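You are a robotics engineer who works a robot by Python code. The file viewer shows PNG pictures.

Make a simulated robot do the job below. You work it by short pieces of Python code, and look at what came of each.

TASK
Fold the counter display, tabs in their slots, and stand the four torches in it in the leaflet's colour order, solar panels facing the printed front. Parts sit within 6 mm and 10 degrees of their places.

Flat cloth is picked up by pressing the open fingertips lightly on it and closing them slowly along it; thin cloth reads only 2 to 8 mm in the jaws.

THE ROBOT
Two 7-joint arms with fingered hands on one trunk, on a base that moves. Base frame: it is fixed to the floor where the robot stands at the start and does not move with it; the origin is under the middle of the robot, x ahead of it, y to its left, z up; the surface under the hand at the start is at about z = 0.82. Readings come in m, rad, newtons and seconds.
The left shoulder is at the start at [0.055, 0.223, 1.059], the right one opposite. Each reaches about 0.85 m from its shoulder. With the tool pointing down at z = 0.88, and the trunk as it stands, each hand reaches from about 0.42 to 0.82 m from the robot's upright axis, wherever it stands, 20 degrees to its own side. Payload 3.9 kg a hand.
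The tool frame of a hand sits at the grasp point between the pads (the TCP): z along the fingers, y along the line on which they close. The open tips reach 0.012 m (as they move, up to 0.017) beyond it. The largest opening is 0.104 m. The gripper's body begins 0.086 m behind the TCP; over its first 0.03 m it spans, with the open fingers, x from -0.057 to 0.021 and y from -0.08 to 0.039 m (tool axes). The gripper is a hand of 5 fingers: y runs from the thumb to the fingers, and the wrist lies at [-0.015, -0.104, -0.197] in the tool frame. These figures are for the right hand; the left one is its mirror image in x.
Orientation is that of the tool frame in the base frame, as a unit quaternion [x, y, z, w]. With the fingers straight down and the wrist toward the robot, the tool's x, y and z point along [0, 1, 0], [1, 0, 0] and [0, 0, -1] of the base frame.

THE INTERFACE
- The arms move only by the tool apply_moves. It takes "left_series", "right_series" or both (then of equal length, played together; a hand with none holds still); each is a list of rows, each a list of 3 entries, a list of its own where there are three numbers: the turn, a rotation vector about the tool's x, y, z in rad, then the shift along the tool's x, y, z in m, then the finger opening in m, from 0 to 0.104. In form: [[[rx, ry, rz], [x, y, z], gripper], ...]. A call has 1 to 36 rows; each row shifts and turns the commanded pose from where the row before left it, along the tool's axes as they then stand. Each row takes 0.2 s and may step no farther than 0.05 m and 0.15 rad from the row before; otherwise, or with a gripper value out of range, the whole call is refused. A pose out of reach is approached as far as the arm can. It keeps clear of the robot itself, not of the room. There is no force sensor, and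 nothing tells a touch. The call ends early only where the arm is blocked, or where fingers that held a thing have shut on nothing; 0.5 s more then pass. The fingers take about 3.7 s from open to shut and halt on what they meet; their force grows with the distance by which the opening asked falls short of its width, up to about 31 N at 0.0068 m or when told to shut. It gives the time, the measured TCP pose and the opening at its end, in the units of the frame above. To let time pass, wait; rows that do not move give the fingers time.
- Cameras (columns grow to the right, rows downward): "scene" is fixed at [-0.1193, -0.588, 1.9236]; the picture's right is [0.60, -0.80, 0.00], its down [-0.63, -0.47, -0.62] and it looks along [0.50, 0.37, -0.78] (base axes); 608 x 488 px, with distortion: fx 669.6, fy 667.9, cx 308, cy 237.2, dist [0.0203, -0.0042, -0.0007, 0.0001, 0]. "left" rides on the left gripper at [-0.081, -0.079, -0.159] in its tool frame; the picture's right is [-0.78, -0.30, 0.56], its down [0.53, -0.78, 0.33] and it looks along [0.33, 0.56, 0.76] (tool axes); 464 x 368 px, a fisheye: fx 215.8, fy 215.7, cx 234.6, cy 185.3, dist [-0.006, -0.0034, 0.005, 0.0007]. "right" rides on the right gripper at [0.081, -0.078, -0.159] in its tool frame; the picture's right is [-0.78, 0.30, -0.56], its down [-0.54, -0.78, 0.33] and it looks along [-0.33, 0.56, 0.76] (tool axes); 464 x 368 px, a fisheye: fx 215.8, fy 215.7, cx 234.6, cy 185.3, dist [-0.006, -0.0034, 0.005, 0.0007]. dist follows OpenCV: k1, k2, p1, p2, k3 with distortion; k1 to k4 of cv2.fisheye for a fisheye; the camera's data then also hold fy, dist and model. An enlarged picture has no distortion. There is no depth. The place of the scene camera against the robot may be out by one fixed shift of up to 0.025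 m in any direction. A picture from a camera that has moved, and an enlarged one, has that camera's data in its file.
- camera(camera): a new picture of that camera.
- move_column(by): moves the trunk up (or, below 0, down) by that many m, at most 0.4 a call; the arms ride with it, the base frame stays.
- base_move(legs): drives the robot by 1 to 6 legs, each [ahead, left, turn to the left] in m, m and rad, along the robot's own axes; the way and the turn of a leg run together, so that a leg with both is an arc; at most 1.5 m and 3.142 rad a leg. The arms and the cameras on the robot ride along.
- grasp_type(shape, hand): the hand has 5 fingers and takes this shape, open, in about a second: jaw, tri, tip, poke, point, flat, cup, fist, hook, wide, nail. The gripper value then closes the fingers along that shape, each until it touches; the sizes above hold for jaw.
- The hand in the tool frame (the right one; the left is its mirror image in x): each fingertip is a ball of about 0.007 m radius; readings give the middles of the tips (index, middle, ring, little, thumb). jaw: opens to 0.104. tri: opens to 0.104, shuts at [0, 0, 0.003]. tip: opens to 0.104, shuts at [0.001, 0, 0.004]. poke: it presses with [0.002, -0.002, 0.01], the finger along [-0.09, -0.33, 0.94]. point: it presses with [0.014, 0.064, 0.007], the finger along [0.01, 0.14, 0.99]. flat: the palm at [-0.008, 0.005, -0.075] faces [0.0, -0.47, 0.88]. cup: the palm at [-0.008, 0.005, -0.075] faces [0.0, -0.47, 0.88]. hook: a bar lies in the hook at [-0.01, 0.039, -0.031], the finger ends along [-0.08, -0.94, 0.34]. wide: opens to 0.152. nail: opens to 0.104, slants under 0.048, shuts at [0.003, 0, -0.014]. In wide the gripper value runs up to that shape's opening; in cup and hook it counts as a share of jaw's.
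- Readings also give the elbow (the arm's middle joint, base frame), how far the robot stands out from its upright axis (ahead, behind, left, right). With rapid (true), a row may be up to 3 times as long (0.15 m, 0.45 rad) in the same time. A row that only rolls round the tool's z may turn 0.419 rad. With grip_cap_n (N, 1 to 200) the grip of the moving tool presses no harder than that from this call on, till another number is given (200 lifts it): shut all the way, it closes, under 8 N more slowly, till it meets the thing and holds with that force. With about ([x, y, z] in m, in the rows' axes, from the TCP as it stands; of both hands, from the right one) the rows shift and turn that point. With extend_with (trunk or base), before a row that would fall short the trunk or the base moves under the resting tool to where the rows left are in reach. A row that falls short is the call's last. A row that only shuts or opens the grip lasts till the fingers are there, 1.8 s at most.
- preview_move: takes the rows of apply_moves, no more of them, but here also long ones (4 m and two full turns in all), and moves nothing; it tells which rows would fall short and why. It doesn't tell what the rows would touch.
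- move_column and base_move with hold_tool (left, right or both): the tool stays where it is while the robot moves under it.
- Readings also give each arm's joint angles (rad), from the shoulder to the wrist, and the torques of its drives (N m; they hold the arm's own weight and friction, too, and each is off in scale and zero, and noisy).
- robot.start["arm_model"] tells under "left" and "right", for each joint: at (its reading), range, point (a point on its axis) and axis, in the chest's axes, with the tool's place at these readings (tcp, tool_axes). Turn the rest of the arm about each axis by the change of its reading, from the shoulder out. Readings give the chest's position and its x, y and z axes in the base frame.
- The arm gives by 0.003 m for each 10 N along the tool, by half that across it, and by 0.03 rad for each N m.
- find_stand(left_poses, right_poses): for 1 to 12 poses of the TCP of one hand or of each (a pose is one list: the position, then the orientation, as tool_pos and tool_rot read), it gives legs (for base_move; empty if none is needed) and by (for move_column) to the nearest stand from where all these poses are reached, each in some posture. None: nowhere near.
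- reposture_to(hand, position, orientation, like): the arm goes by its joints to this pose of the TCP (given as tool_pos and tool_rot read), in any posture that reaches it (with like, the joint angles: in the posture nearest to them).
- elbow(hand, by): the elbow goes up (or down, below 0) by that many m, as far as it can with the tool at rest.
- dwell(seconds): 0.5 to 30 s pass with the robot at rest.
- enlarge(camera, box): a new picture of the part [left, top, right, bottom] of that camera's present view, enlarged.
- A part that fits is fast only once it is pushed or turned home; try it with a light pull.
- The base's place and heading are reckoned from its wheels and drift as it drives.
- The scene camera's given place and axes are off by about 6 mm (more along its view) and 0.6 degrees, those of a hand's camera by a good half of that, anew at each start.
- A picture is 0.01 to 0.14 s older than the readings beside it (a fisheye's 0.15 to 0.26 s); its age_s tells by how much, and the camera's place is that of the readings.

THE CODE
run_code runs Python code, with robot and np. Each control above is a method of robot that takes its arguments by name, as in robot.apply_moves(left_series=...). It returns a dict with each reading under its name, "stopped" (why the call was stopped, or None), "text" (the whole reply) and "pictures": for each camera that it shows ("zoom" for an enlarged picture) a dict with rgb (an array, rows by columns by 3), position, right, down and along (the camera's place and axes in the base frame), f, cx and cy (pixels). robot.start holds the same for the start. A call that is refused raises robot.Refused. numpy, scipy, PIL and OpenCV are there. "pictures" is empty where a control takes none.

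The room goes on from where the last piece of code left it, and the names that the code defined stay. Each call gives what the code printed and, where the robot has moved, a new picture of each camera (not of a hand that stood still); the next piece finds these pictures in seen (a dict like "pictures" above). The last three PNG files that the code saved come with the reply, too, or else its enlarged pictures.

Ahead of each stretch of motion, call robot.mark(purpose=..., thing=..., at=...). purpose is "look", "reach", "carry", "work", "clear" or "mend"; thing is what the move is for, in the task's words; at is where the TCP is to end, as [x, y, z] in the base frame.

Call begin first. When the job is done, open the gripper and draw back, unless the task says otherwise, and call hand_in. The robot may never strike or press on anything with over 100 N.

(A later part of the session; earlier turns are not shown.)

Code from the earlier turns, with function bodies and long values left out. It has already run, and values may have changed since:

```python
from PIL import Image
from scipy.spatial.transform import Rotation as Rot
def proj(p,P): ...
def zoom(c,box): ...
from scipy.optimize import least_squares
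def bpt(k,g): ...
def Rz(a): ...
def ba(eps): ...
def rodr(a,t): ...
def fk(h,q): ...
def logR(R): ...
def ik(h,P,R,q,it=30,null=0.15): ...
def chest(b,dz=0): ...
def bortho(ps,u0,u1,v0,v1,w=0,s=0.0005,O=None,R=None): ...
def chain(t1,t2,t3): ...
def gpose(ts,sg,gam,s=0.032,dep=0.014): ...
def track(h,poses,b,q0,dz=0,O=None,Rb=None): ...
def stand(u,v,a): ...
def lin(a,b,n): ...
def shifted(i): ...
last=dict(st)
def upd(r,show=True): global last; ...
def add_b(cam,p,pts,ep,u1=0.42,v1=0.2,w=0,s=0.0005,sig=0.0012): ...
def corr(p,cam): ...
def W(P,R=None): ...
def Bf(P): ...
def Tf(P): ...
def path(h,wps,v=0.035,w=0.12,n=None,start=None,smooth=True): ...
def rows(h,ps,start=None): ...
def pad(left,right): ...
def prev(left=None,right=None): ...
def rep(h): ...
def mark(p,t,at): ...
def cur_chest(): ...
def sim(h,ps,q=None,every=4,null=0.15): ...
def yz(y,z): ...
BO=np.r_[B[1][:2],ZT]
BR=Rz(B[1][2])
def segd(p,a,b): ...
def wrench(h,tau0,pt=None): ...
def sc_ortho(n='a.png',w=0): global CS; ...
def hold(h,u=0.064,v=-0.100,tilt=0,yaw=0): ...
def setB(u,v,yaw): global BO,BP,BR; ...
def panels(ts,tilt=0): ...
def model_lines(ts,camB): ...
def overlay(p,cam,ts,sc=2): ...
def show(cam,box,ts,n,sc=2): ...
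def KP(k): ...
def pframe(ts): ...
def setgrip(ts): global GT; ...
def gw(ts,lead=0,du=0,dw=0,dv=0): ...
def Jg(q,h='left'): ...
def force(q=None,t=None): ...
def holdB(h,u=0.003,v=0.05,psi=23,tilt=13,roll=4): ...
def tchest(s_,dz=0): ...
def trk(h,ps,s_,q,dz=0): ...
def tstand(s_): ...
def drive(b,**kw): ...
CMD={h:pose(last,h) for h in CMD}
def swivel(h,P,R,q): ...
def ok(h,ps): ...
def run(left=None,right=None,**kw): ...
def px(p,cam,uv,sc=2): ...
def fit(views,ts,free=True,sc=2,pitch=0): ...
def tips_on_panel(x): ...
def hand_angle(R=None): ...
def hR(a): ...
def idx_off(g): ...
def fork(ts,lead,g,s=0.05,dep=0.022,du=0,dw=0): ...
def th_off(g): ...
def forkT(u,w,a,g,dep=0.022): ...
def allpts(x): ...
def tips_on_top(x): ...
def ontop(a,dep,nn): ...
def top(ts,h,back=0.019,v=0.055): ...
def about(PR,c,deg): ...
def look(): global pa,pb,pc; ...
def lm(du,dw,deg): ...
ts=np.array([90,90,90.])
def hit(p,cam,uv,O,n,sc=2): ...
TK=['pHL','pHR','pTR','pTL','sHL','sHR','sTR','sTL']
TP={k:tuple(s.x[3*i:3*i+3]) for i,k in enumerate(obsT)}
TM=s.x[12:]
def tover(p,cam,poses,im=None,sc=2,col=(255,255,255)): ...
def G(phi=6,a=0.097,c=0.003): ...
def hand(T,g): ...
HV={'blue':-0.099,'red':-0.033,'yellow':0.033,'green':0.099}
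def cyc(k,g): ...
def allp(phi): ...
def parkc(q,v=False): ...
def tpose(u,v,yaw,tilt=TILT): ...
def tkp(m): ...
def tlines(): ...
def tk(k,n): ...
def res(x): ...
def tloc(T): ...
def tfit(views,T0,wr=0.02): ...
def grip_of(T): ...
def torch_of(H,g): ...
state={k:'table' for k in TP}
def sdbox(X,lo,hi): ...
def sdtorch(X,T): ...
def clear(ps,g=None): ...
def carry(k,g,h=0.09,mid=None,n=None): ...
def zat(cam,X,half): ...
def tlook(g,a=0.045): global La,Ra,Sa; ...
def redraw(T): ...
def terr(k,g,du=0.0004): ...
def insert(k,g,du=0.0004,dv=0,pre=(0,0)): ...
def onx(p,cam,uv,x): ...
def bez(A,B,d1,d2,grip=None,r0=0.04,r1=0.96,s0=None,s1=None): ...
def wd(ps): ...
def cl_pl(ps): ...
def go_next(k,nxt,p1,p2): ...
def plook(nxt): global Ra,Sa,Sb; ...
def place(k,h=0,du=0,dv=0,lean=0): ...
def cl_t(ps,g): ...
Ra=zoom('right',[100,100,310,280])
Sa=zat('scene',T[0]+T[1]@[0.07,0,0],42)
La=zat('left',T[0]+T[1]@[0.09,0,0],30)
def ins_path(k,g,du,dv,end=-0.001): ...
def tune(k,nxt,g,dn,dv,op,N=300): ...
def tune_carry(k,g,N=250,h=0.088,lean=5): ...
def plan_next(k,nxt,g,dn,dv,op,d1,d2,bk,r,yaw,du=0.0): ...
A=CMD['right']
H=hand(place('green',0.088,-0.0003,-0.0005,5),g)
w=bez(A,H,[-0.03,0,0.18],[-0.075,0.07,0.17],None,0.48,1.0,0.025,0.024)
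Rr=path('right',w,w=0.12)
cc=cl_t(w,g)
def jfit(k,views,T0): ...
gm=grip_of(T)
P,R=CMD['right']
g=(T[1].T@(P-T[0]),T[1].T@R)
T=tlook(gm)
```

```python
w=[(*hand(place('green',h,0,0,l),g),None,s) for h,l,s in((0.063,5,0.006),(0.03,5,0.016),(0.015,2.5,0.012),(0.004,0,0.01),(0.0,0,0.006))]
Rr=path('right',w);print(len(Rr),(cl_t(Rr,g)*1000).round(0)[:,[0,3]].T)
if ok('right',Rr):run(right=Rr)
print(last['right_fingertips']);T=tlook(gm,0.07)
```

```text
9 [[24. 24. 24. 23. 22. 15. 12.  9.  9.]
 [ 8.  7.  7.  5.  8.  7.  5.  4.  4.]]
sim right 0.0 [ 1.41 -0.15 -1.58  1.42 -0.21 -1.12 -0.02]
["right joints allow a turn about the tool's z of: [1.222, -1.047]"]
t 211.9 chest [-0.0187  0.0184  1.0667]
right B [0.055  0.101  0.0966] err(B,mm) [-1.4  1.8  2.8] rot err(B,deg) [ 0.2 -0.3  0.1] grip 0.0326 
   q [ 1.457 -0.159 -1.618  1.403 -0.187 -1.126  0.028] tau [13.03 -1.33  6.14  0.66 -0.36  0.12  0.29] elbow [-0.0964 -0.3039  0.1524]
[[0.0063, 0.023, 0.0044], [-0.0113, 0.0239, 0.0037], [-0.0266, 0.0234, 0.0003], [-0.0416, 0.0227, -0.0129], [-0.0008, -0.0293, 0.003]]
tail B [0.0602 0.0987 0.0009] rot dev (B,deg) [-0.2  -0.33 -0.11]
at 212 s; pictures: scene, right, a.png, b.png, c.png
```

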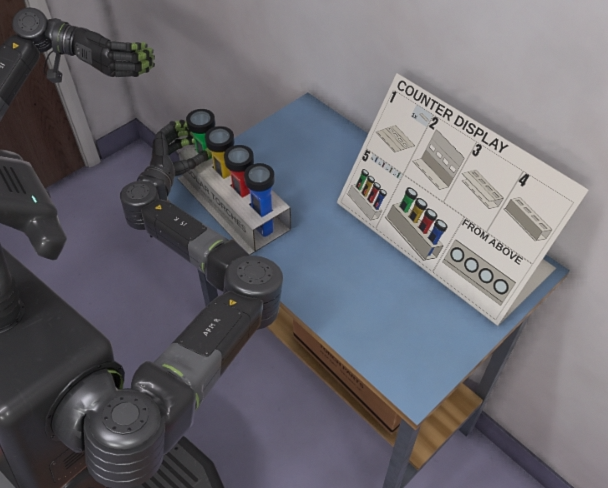

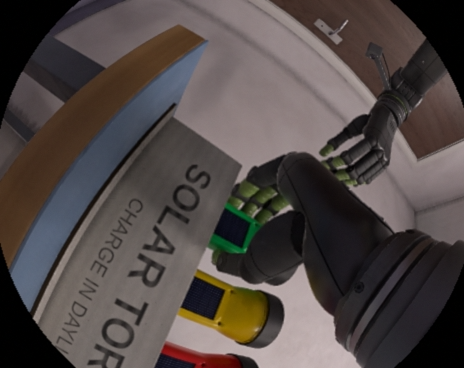

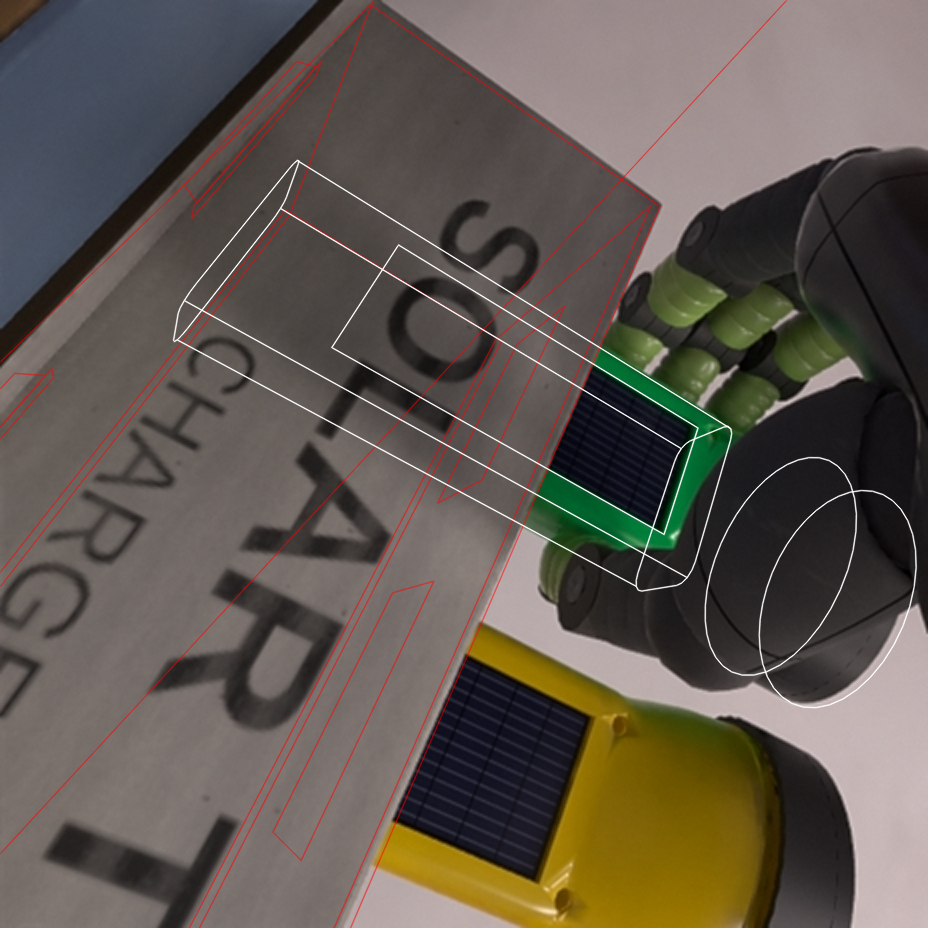

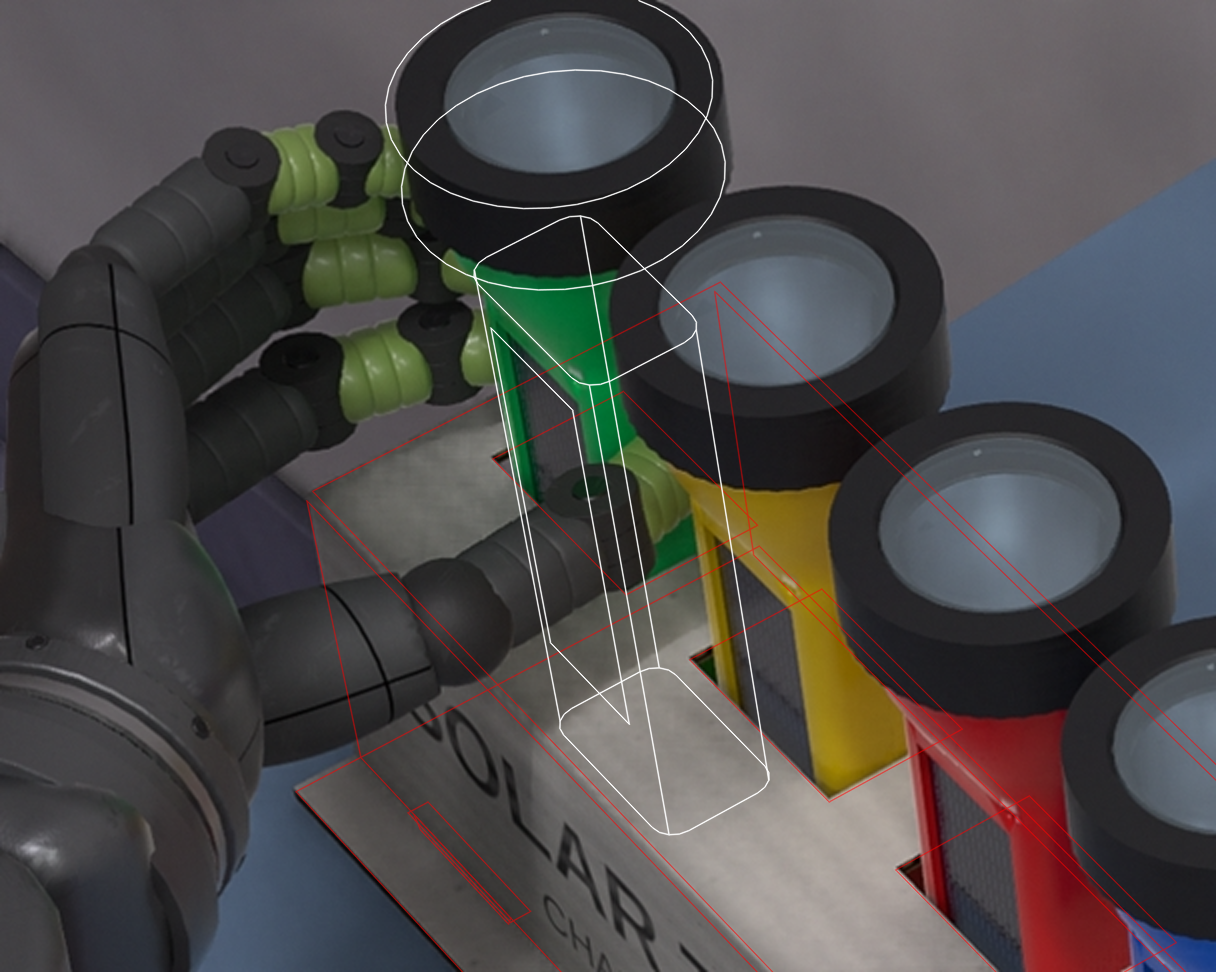

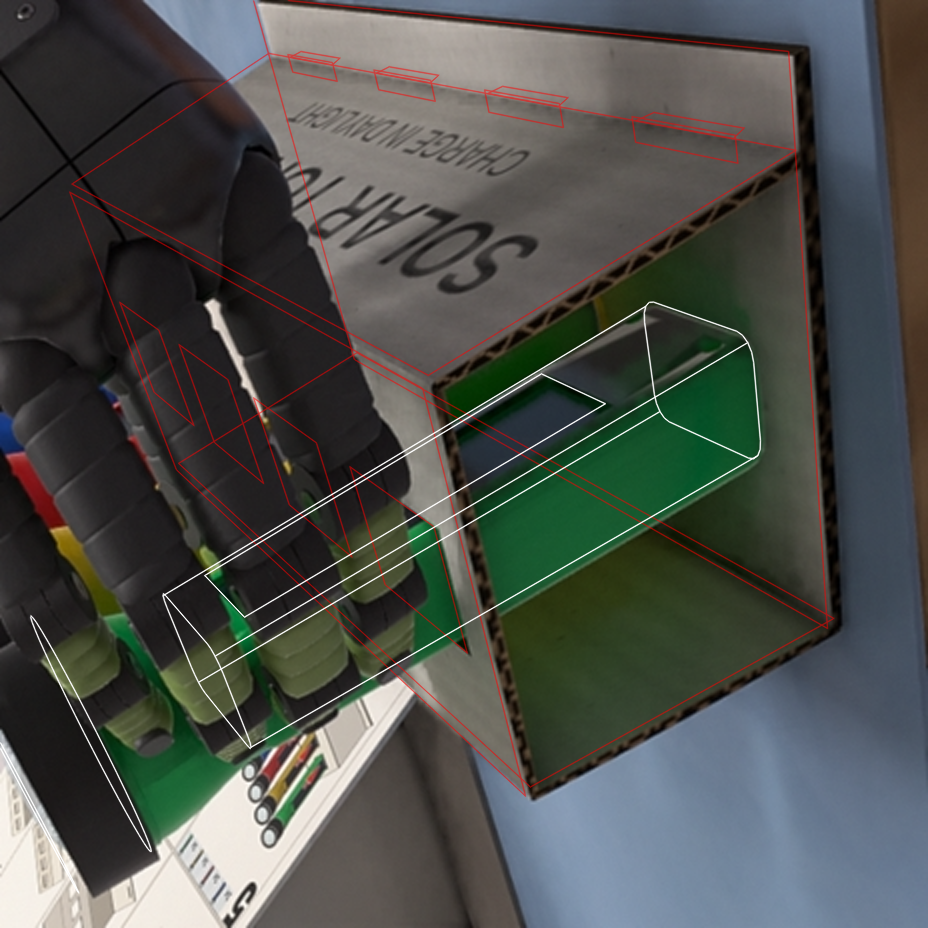

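```python
state['green']='placed'
D=hand(place('green',-0.002,0,0),g);Bk=(D[0]+BR@[-0.055,0,0.004],D[1]);En=(D[0]+BR@[-0.125,-0.05,0.06],D[1])
p1=[(*D,0.0),(*D,0.048)]
p2=path('right',[(*Bk,0.048,0.02),(*En,0.104,0.022)],start=D);p2=[(a[0],a[1],0.048 if i<3 else 0.104) for i,a in enumerate(p2)]
print(wd(p2).round(3),cl_pl(p2).round(3));r=prev(right=p1+p2)
if ok('right',p1+p2) and 'every row' in r['text']:
    mark('clear','green torch',En[0]);run(right=p1)
    if last['right_grip_width']>0.045:run(right=p2)
ps_=[place(k) for k in TP]
Sb=zoom('scene',[135,95,340,259]);Image.fromarray(tover(Sb,'scene',ps_,overlay(Sb,'scene',ts))).save('a.png')
La=zoom('left',[185,15,345,145]);Image.fromarray(tover(La,'left',ps_,overlay(La,'left',ts))).save('b.png')
Lf=show('scene',[335,150,470,270],None,'c.png')
```

```text
[0.504 0.495 0.486 0.474 0.457 0.441 0.425 0.409 0.402] [0.001 0.009 0.027 0.037 0.044 0.056 0.07  0.083 0.089]
preview 11 every row is in reach
right fingertips at the last pose, as now bent (base frame): [[0.447, 0.196, 0.969], [0.449, 0.196, 0.986], [0.447, 0.198, 1.002], [0.436, 0.2, 1.018], [0.433, 0.146, 0.978]]
sim right 0.0 [ 1.26 -0.16 -1.44  1.9  -0.28 -1.55 -0.31]
["right joints allow a turn about the tool's z of: [1.222, -1.047]"]
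t 213.4 chest [-0.0197  0.0185  1.0667]
right B [0.058  0.1016 0.0919] err(B,mm) [1.5 2.4 0.1] rot err(B,deg) [ 0.2 -0.2  0.1] grip 0.0481 
   q [ 1.452 -0.161 -1.621  1.398 -0.188 -1.124  0.031] tau [15.65 -1.52  7.3   1.78 -1.2  -0.06  0.17] elbow [-0.1    -0.3036  0.1515]
["right joints allow a turn about the tool's z of: [1.571, -1.222]"]
t 215.7 chest [-0.0201  0.0184  1.0667]
right B [-0.0659  0.0517  0.1534] err(B,mm) [2.6 2.5 1.6] rot err(B,deg) [0.2 0.  0.1] grip 0.0957 
   q [ 1.457 -0.154 -1.548  1.887 -0.143 -1.587 -0.122] tau [13.04 -1.91  7.12  1.4  -1.35  0.05  0.18] elbow [-0.0933 -0.307   0.1528]
at 217 s; pictures: scene, right, a.png, b.png, c.png
```

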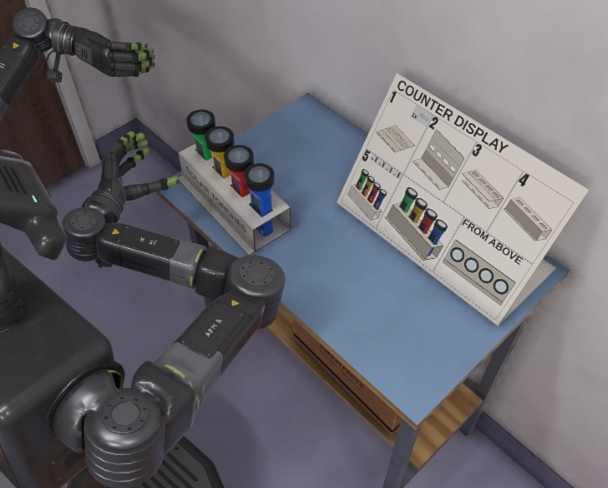

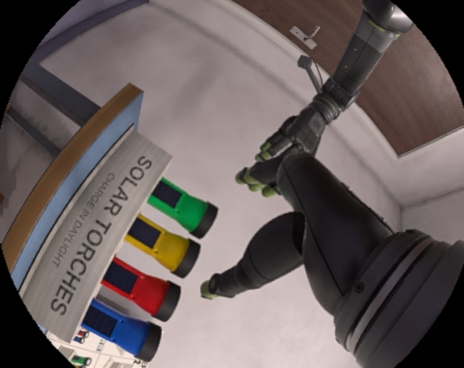

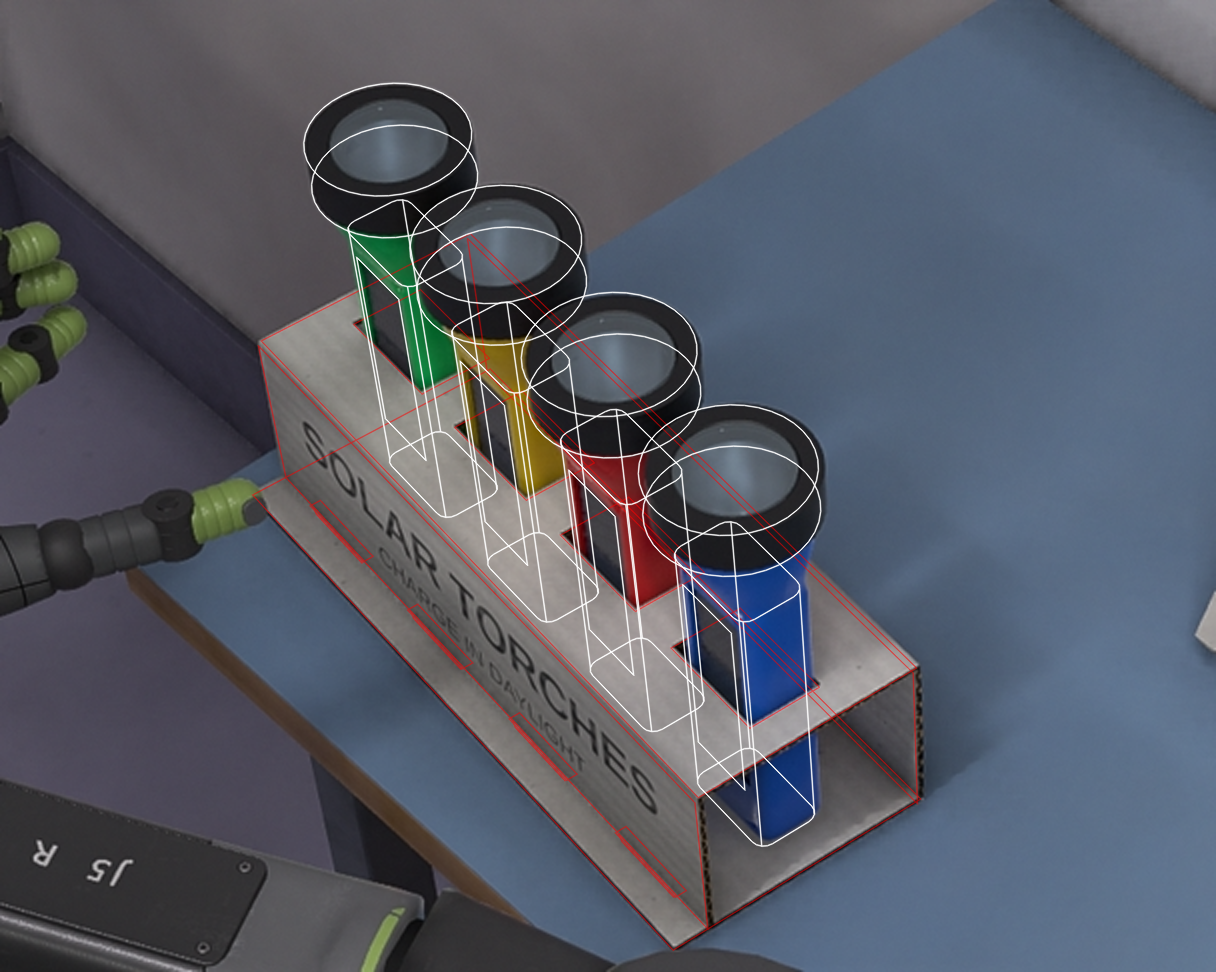

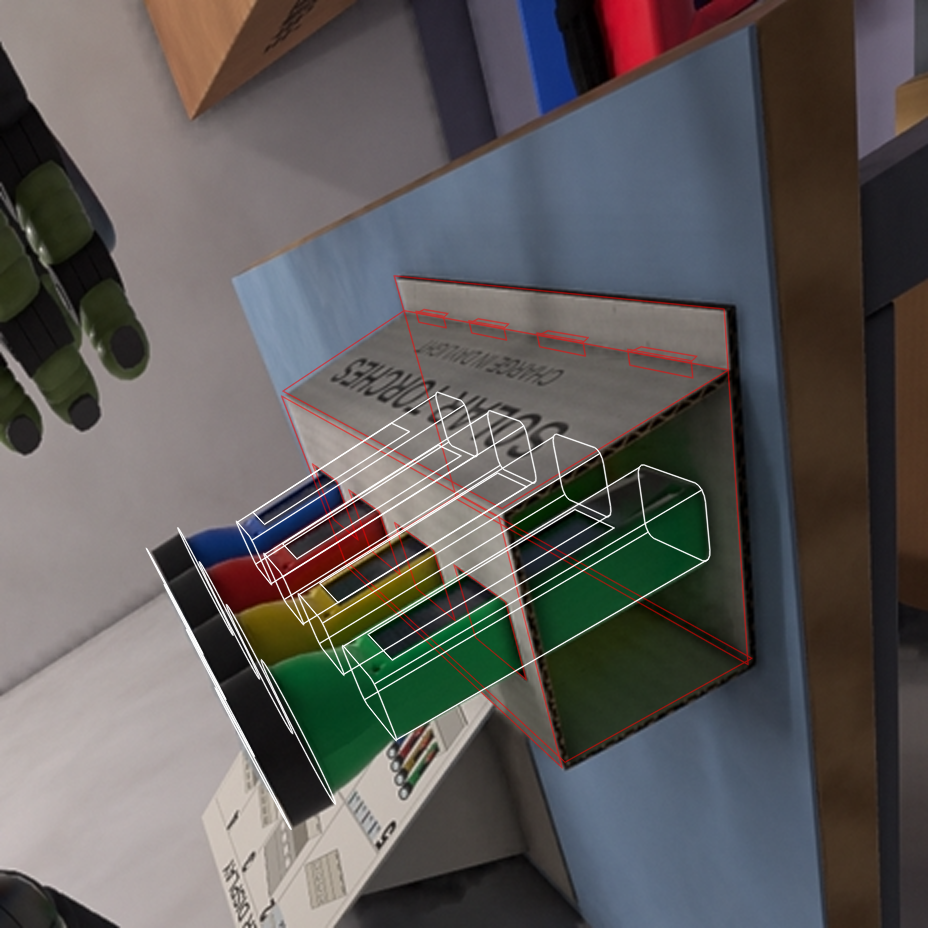

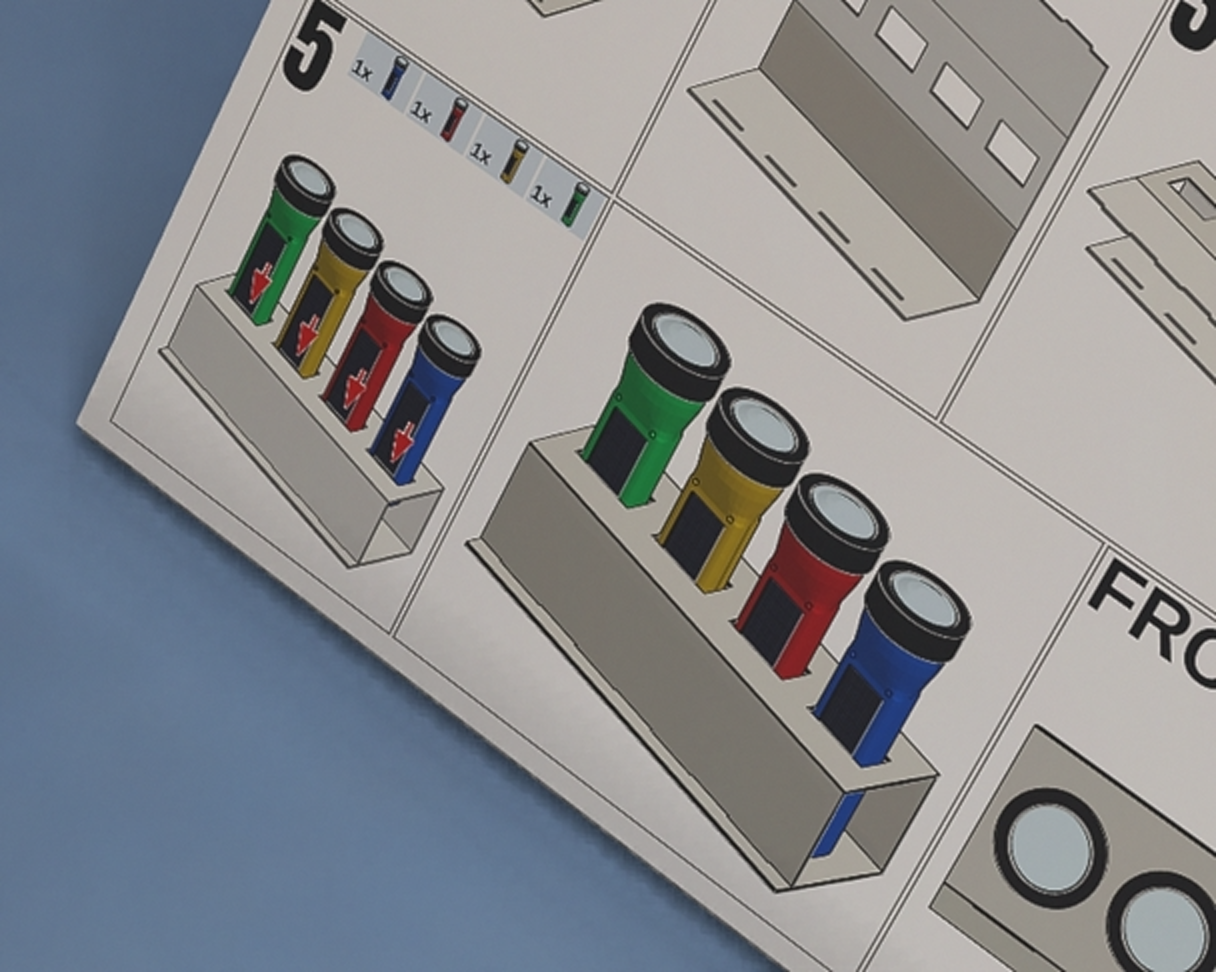

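Request:
hand_in()

```text
Handed in.
```

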